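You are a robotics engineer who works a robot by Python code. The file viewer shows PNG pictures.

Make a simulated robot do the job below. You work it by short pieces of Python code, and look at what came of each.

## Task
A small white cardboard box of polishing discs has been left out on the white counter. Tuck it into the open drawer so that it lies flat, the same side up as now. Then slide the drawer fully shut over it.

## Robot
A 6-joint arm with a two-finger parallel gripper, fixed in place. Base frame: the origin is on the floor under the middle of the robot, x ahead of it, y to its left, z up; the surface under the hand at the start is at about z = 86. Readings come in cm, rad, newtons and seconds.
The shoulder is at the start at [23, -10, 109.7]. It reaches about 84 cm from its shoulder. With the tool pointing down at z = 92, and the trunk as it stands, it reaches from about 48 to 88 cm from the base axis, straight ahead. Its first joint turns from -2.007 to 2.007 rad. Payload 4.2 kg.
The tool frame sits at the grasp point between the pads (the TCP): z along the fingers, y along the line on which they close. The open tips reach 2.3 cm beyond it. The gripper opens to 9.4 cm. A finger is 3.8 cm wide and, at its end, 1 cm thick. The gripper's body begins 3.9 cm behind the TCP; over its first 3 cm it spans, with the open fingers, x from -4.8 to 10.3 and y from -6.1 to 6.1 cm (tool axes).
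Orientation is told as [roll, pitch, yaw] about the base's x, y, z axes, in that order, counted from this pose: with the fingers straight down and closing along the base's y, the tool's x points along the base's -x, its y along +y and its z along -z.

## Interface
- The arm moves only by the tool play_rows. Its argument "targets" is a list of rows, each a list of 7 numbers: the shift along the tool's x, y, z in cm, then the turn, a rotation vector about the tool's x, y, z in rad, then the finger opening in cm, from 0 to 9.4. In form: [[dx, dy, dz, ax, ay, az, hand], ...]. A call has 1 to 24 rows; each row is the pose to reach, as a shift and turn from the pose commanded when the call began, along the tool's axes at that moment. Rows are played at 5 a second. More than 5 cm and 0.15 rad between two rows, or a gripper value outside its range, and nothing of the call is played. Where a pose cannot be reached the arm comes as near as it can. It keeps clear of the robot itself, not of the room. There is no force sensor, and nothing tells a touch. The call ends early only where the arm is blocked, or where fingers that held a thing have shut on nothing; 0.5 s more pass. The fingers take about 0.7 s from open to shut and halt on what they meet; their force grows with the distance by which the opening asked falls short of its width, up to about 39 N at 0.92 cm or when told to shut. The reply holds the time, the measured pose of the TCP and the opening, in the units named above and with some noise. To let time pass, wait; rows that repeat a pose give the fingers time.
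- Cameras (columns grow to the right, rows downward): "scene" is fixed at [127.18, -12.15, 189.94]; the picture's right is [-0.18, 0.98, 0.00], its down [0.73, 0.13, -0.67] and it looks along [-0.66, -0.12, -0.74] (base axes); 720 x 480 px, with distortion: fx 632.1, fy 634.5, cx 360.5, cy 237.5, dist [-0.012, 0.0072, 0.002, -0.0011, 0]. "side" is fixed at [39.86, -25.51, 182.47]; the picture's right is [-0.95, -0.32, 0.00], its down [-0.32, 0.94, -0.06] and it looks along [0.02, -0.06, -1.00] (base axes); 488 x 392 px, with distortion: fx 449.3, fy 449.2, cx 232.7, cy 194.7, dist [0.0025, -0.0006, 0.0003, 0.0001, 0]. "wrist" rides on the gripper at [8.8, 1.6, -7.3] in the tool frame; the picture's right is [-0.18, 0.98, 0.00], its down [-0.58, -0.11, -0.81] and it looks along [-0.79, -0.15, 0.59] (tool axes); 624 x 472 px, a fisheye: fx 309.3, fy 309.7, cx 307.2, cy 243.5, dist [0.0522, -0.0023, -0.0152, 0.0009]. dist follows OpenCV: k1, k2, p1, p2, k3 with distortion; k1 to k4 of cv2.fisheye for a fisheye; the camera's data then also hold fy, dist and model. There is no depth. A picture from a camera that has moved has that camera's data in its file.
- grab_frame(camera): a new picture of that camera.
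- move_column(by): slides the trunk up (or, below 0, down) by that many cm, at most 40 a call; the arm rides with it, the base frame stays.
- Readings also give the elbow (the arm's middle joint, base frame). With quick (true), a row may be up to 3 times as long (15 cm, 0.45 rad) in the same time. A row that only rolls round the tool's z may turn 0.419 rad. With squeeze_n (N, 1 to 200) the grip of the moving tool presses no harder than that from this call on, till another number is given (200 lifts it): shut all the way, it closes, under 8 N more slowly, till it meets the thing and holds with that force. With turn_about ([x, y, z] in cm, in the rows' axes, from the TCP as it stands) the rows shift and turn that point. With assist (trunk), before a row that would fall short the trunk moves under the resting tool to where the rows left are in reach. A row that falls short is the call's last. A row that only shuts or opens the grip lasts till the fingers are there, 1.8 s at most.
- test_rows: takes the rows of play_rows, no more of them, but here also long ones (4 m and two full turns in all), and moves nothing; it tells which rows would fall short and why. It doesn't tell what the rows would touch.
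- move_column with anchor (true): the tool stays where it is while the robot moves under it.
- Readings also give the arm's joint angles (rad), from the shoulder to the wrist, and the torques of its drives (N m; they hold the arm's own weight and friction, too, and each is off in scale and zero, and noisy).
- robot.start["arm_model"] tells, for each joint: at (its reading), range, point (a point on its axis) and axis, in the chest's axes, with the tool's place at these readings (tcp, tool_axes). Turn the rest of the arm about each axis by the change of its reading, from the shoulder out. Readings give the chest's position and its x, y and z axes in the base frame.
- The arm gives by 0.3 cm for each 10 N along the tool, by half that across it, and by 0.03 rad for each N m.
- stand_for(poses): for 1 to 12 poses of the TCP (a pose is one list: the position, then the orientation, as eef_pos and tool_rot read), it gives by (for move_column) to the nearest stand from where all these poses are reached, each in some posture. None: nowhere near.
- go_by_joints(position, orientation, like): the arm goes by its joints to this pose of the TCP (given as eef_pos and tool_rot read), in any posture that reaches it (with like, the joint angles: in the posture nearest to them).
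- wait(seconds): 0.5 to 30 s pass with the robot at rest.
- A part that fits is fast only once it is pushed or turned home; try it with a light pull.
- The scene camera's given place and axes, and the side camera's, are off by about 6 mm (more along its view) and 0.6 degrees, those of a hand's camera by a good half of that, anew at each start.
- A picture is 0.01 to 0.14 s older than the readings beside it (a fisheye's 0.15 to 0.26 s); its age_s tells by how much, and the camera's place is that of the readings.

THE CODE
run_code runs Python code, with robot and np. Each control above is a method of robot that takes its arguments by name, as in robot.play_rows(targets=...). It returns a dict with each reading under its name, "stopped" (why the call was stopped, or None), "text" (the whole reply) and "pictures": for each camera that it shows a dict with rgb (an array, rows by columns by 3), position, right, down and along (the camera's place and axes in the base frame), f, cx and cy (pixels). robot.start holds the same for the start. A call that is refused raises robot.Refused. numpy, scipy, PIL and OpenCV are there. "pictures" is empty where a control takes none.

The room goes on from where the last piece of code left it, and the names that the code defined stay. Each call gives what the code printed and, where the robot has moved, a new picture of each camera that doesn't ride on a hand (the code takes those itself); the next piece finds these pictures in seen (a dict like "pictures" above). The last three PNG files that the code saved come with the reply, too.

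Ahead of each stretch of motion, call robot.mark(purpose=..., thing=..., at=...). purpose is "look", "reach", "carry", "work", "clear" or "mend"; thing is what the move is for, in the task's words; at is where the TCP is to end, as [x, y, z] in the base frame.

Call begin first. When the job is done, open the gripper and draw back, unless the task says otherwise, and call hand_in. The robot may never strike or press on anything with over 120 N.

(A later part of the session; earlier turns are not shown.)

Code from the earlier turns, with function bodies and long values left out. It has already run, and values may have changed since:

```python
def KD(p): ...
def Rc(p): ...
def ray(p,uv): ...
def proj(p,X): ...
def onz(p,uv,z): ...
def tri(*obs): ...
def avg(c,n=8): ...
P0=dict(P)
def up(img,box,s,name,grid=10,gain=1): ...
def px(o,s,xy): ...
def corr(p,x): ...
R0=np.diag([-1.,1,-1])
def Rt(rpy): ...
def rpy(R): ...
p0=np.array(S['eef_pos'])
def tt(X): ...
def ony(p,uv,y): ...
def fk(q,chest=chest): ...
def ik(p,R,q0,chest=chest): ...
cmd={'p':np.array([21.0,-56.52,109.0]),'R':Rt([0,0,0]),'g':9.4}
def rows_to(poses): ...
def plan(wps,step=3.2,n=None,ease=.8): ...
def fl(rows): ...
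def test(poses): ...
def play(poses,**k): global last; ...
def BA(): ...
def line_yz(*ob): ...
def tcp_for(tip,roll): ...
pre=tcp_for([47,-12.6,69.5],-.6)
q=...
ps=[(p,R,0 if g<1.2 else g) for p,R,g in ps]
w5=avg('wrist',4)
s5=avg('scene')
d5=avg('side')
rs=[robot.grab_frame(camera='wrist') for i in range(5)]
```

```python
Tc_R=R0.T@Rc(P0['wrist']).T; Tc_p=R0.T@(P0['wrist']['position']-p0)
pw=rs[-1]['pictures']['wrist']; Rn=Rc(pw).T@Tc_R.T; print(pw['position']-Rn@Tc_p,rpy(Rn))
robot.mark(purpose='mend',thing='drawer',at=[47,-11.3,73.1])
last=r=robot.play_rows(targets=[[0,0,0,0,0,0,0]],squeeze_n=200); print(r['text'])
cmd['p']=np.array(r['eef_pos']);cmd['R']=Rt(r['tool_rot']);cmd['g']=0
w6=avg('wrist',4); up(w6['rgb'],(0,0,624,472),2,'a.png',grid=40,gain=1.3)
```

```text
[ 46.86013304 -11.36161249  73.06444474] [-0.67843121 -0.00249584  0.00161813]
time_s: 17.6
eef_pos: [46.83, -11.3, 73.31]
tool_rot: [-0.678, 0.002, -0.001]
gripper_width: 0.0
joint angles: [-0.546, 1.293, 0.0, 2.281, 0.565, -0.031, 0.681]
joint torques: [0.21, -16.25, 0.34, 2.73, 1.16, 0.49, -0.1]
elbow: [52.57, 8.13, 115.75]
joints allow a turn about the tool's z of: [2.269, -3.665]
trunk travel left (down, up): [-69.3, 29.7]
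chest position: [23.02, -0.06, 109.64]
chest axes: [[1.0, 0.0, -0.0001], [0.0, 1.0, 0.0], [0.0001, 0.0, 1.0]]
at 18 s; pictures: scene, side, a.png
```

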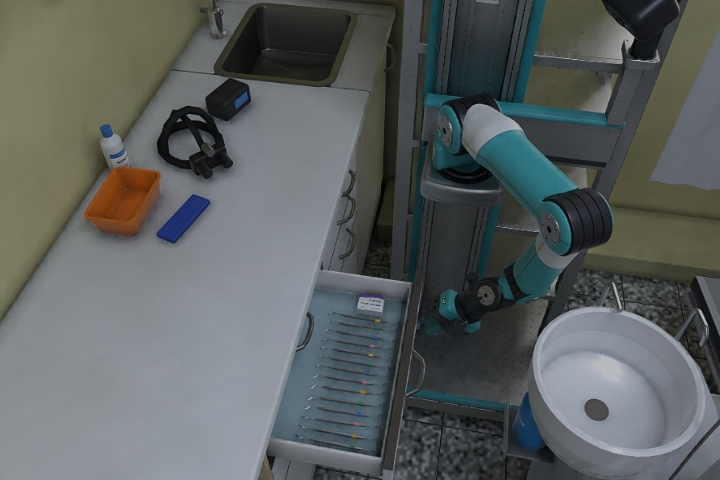

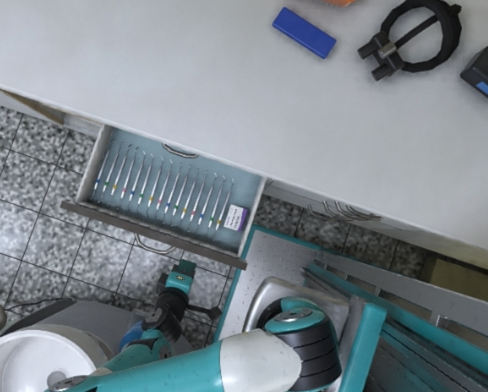

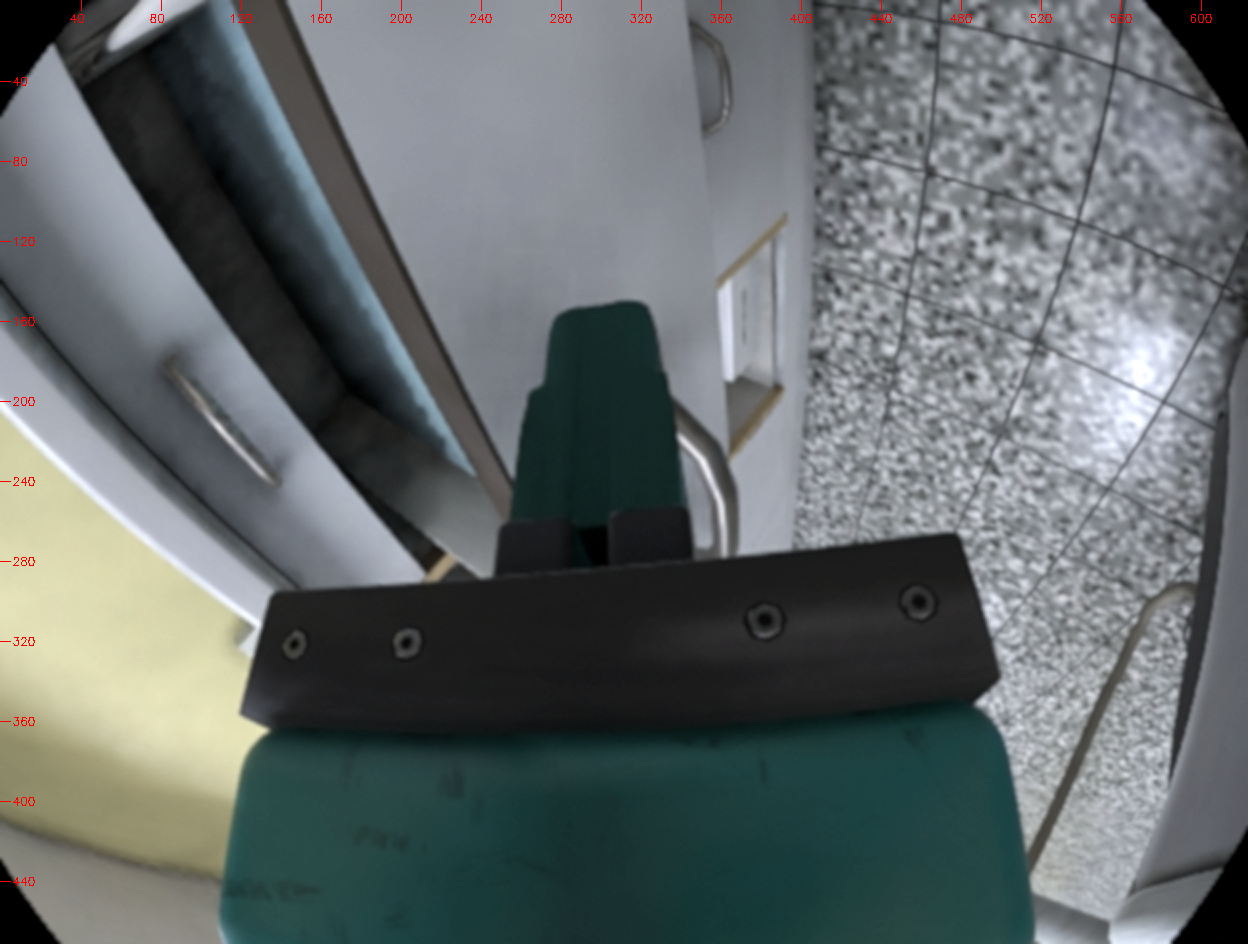

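```python
end=tcp_for([47,-39.65,69.7],-.98)
ps=plan([(tcp_for([47,-15.2,69.8],-.74),[-.74,0,0],0),(tcp_for([47,-30,69.7],-.95),[-.95,0,0],0),(end,[-.98,0,0],0)],n=24,ease=.9)
t=test(ps)
if 'every row' in t['text']:
    robot.mark(purpose='work',thing='drawer',at=[float(v) for v in end.round(1)])
    play(ps)
    w7=avg('wrist',4); up(w7['rgb'],(0,0,624,472),2,'a.png',grid=40,gain=1.3)
    s7=avg('scene');up(s7['rgb'],(240,220,420,480),4,'b.png',gain=1.6)
```

```text
24 every row is in reach
time_s: 22.7
eef_pos: [47.11, -37.7, 70.91]
tool_rot: [-0.976, -0.003, 0.003]
gripper_width: 0.0
joint angles: [0.246, 1.555, 0.0, 2.042, 1.096, -0.447, 0.274]
joint torques: [0.5, -17.62, -0.05, 1.82, 2.29, 0.4, -0.06]
elbow: [57.14, -18.49, 106.42]
joints allow a turn about the tool's z of: [2.618, -3.142]
trunk travel left (down, up): [-69.3, 29.7]
chest position: [23.02, -0.06, 109.64]
chest axes: [[1.0, 0.0, -0.0001], [0.0, 1.0, -0.0001], [0.0001, 0.0001, 1.0]] 
stopped None cmd [ 47.   -37.74  70.98] [-0.98  0.    0.  ]
at 23 s; pictures: scene, side, a.png, b.png
```

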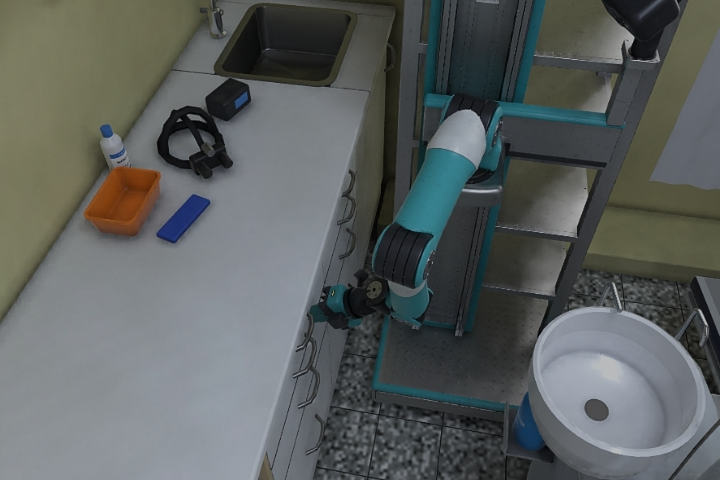

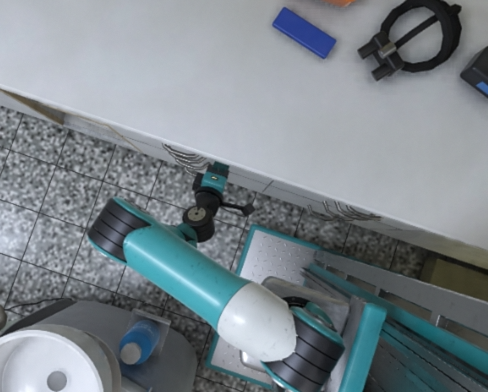

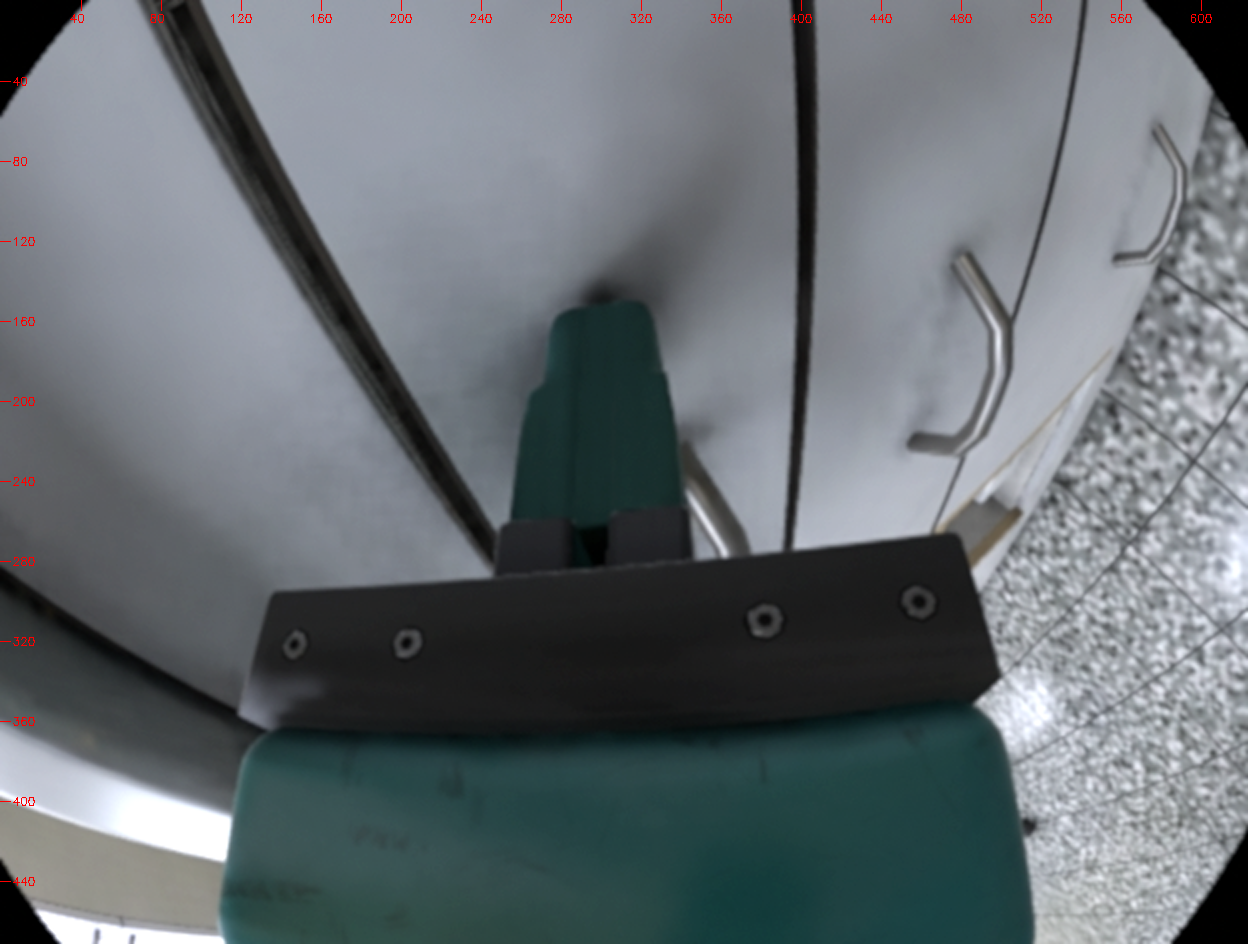

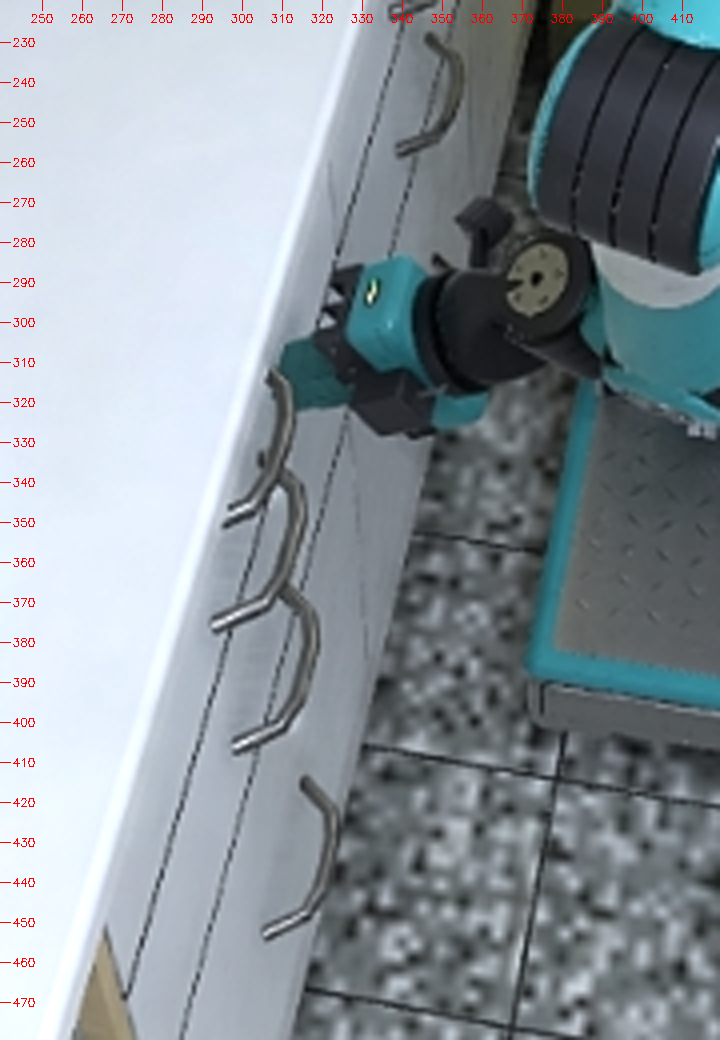

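```python
e2=cmd['p']+[0,-.4,0]
robot.mark(purpose='work',thing='drawer',at=[float(v) for v in e2.round(1)])
play([(cmd['p']+[0,-.2,0],cmd['R'],0),(e2,cmd['R'],0)])
w8=avg('wrist',4); up(w8['rgb'],(0,0,624,472),2,'a.png',grid=40,gain=1.3)
s8=avg('scene');up(np.hstack([s7['rgb'][300:460,270:340],s8['rgb'][300:460,270:340]]),(0,0,140,160),7,'b.png',gain=1.6,grid=0)
```

```text
time_s: 23.2
eef_pos: [47.12, -37.71, 70.92]
tool_rot: [-0.971, -0.002, 0.0]
gripper_width: 0.0
joint angles: [0.25, 1.553, 0.0, 2.044, 1.093, -0.45, 0.269]
joint torques: [3.48, -19.19, 0.52, 1.24, 3.75, 0.51, -0.1]
elbow: [57.21, -18.63, 106.57]
joints allow a turn about the tool's z of: [2.618, -3.142]
trunk travel left (down, up): [-69.3, 29.7]
chest position: [23.02, -0.02, 109.64]
chest axes: [[1.0, 0.0005, -0.0001], [-0.0005, 1.0, -0.0003], [0.0001, 0.0003, 1.0]] 
stopped None cmd [ 47.   -38.14  70.98] [-0.98  0.    0.  ]
at 23 s; pictures: scene, side, a.png, b.png
```

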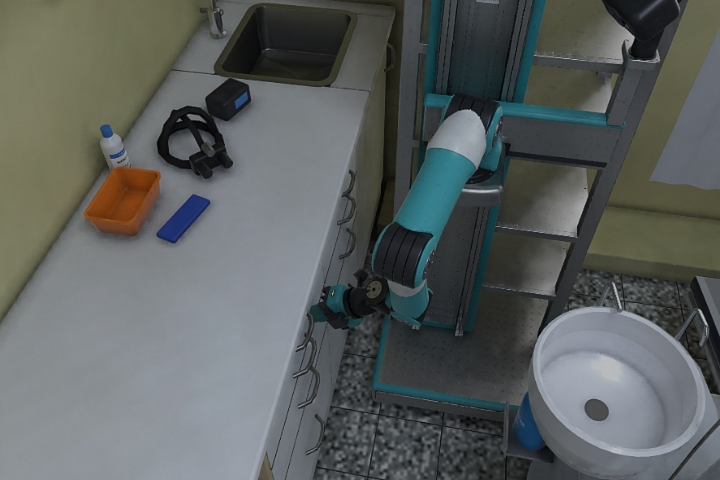

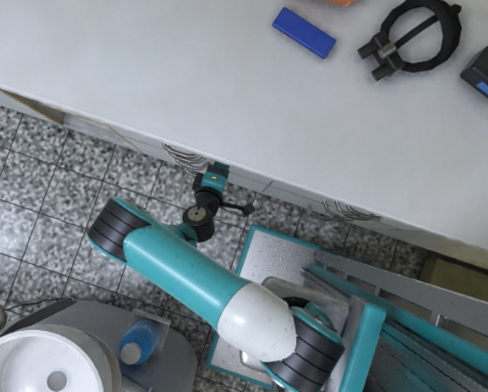

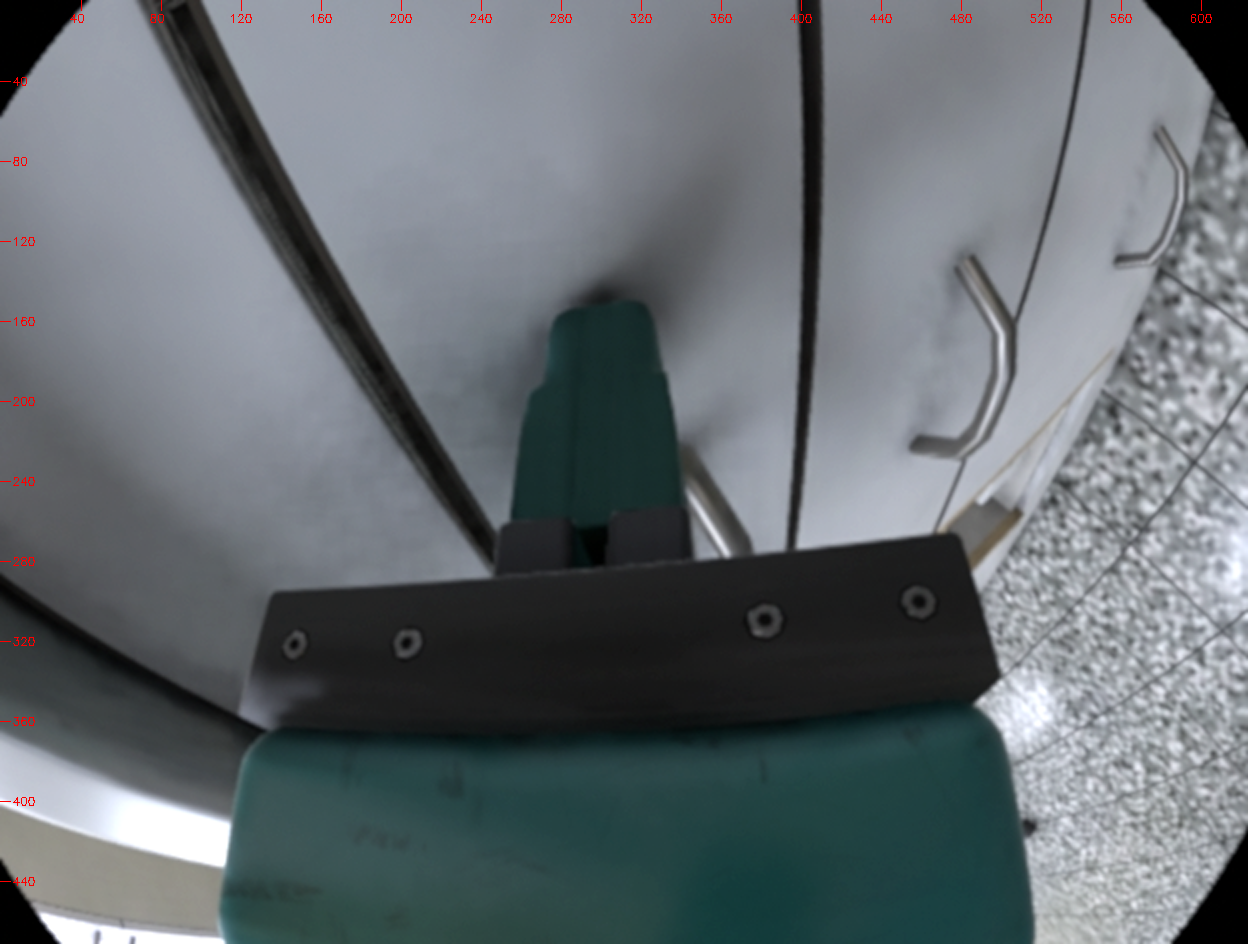

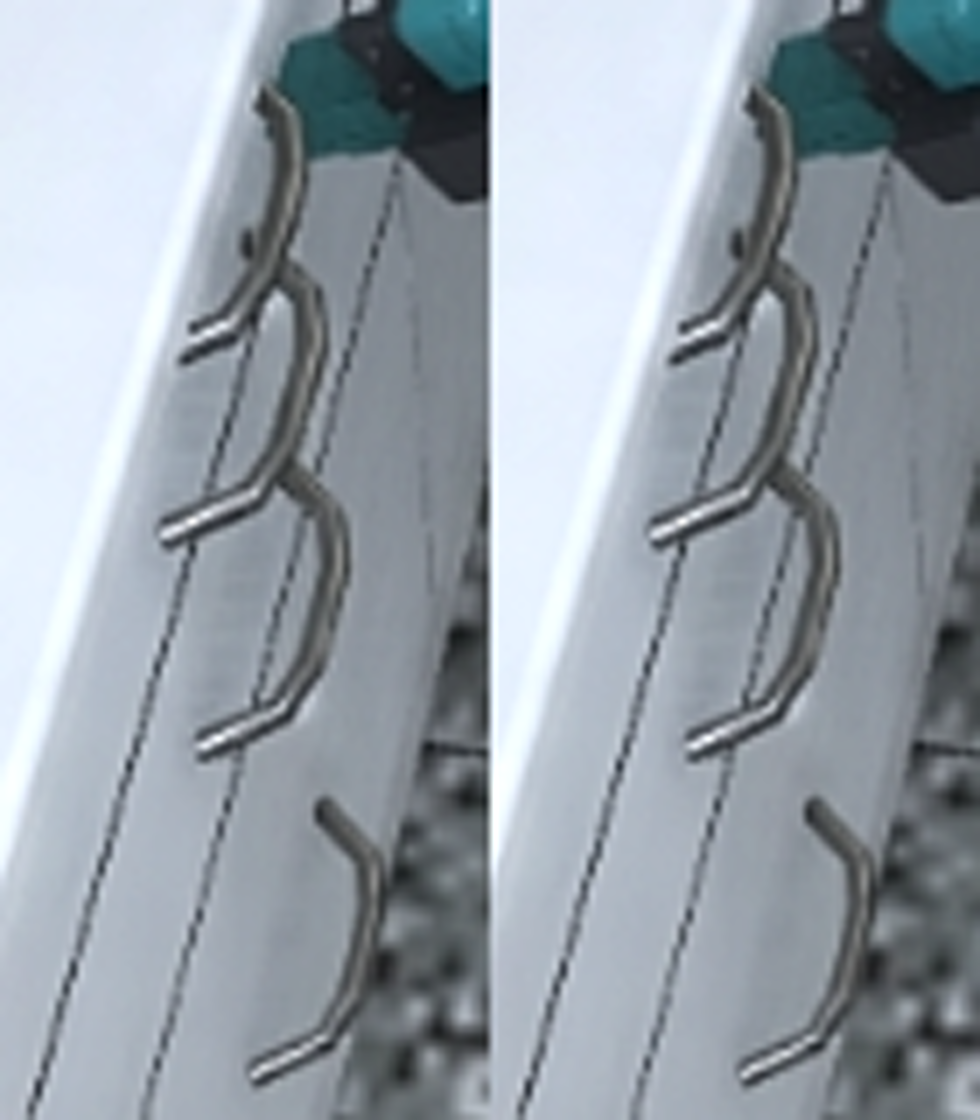

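```python
ps=plan([([47,-31,73.2],[-.95,0,0],0),([47,-24,76],[-.85,0,0],9.4)],n=8)
ps=[(p,R,9.4 if g>.5 else 0) for p,R,g in ps]
t=test(ps)
if 'every row' in t['text']:
    robot.mark(purpose='clear',thing='drawer',at=[47,-24,76])
    play(ps)
w9=avg('wrist',4); up(w9['rgb'],(0,0,624,472),2,'a.png',grid=0,gain=1.3)
s9=avg('scene');up(np.hstack([s8['rgb'][250:460,270:350],s9['rgb'][250:460,270:350]]),(0,0,160,210),5,'b.png',gain=1.6,grid=0)
```

```text
8 every row is in reach
time_s: 25.3
eef_pos: [47.04, -24.15, 75.93]
tool_rot: [-0.847, -0.001, -0.002]
gripper_width: 9.38
joint angles: [-0.206, 1.344, 0.0, 2.339, 0.848, -0.211, 0.539]
joint torques: [-0.08, -15.21, 0.44, 3.43, 1.36, 0.35, -0.02]
elbow: [57.31, -3.03, 113.9]
joints allow a turn about the tool's z of: [2.443, -3.491]
trunk travel left (down, up): [-69.3, 29.7]
chest position: [23.01, -0.07, 109.64]
chest axes: [[1.0, 0.0, 0.0], [0.0, 1.0, 0.0001], [0.0, -0.0001, 1.0]] 
stopped None cmd [ 47. -24.  76.] [-0.85  0.    0.  ]
at 25 s; pictures: scene, side, a.png, b.png
```

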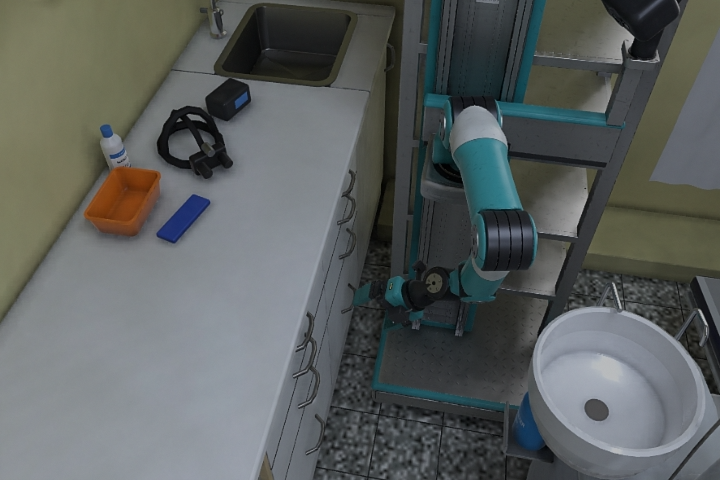

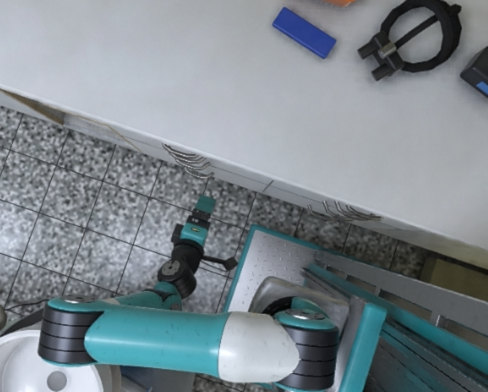

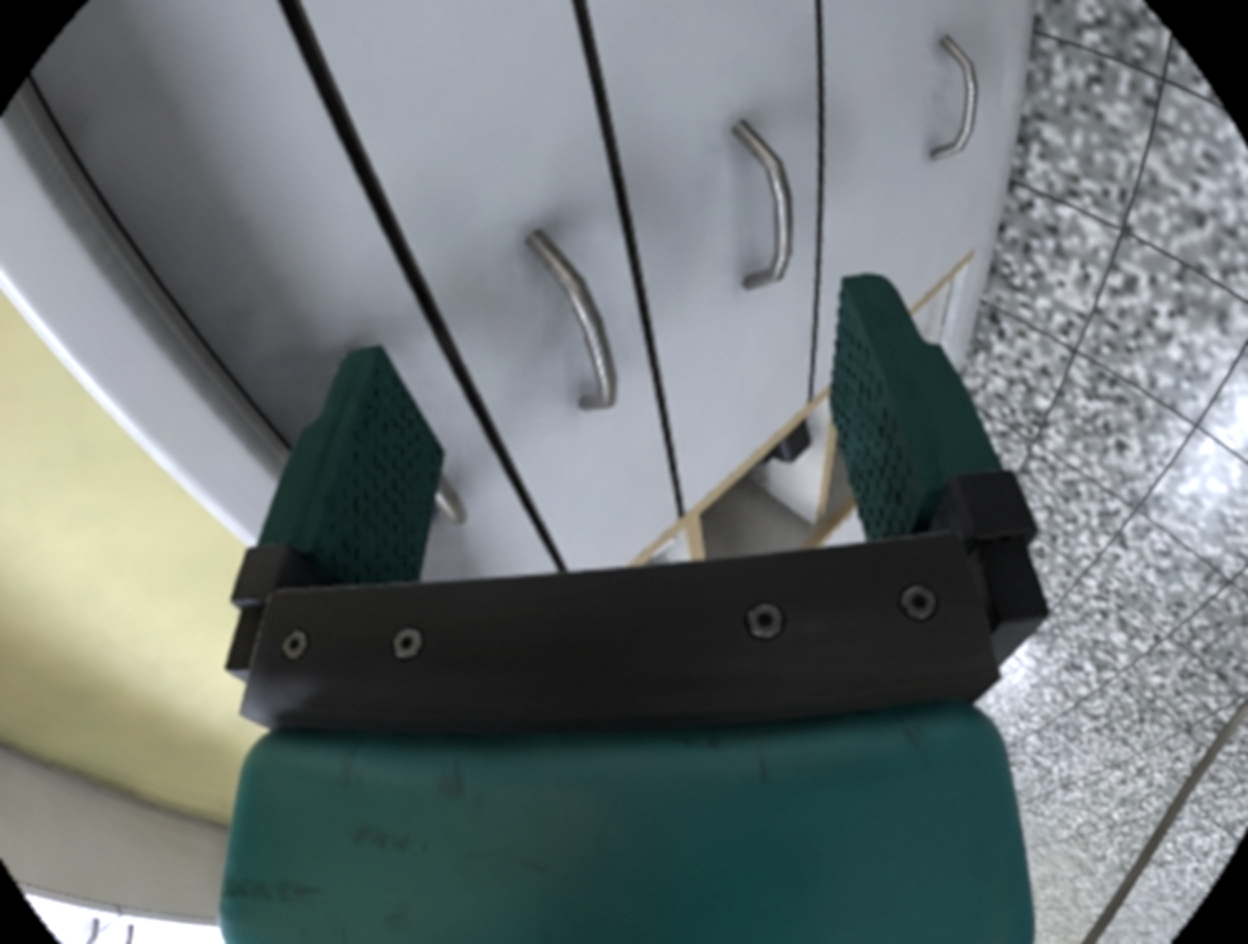

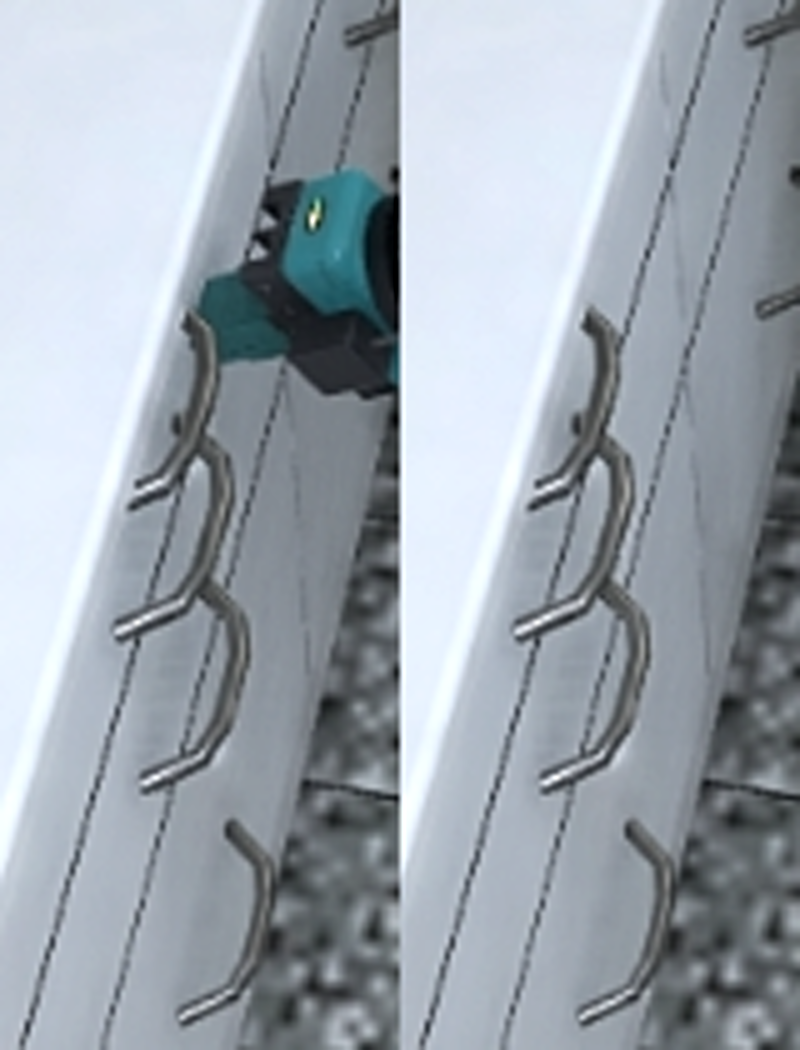

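Request:
hand_in()

```text
Handed in.
```

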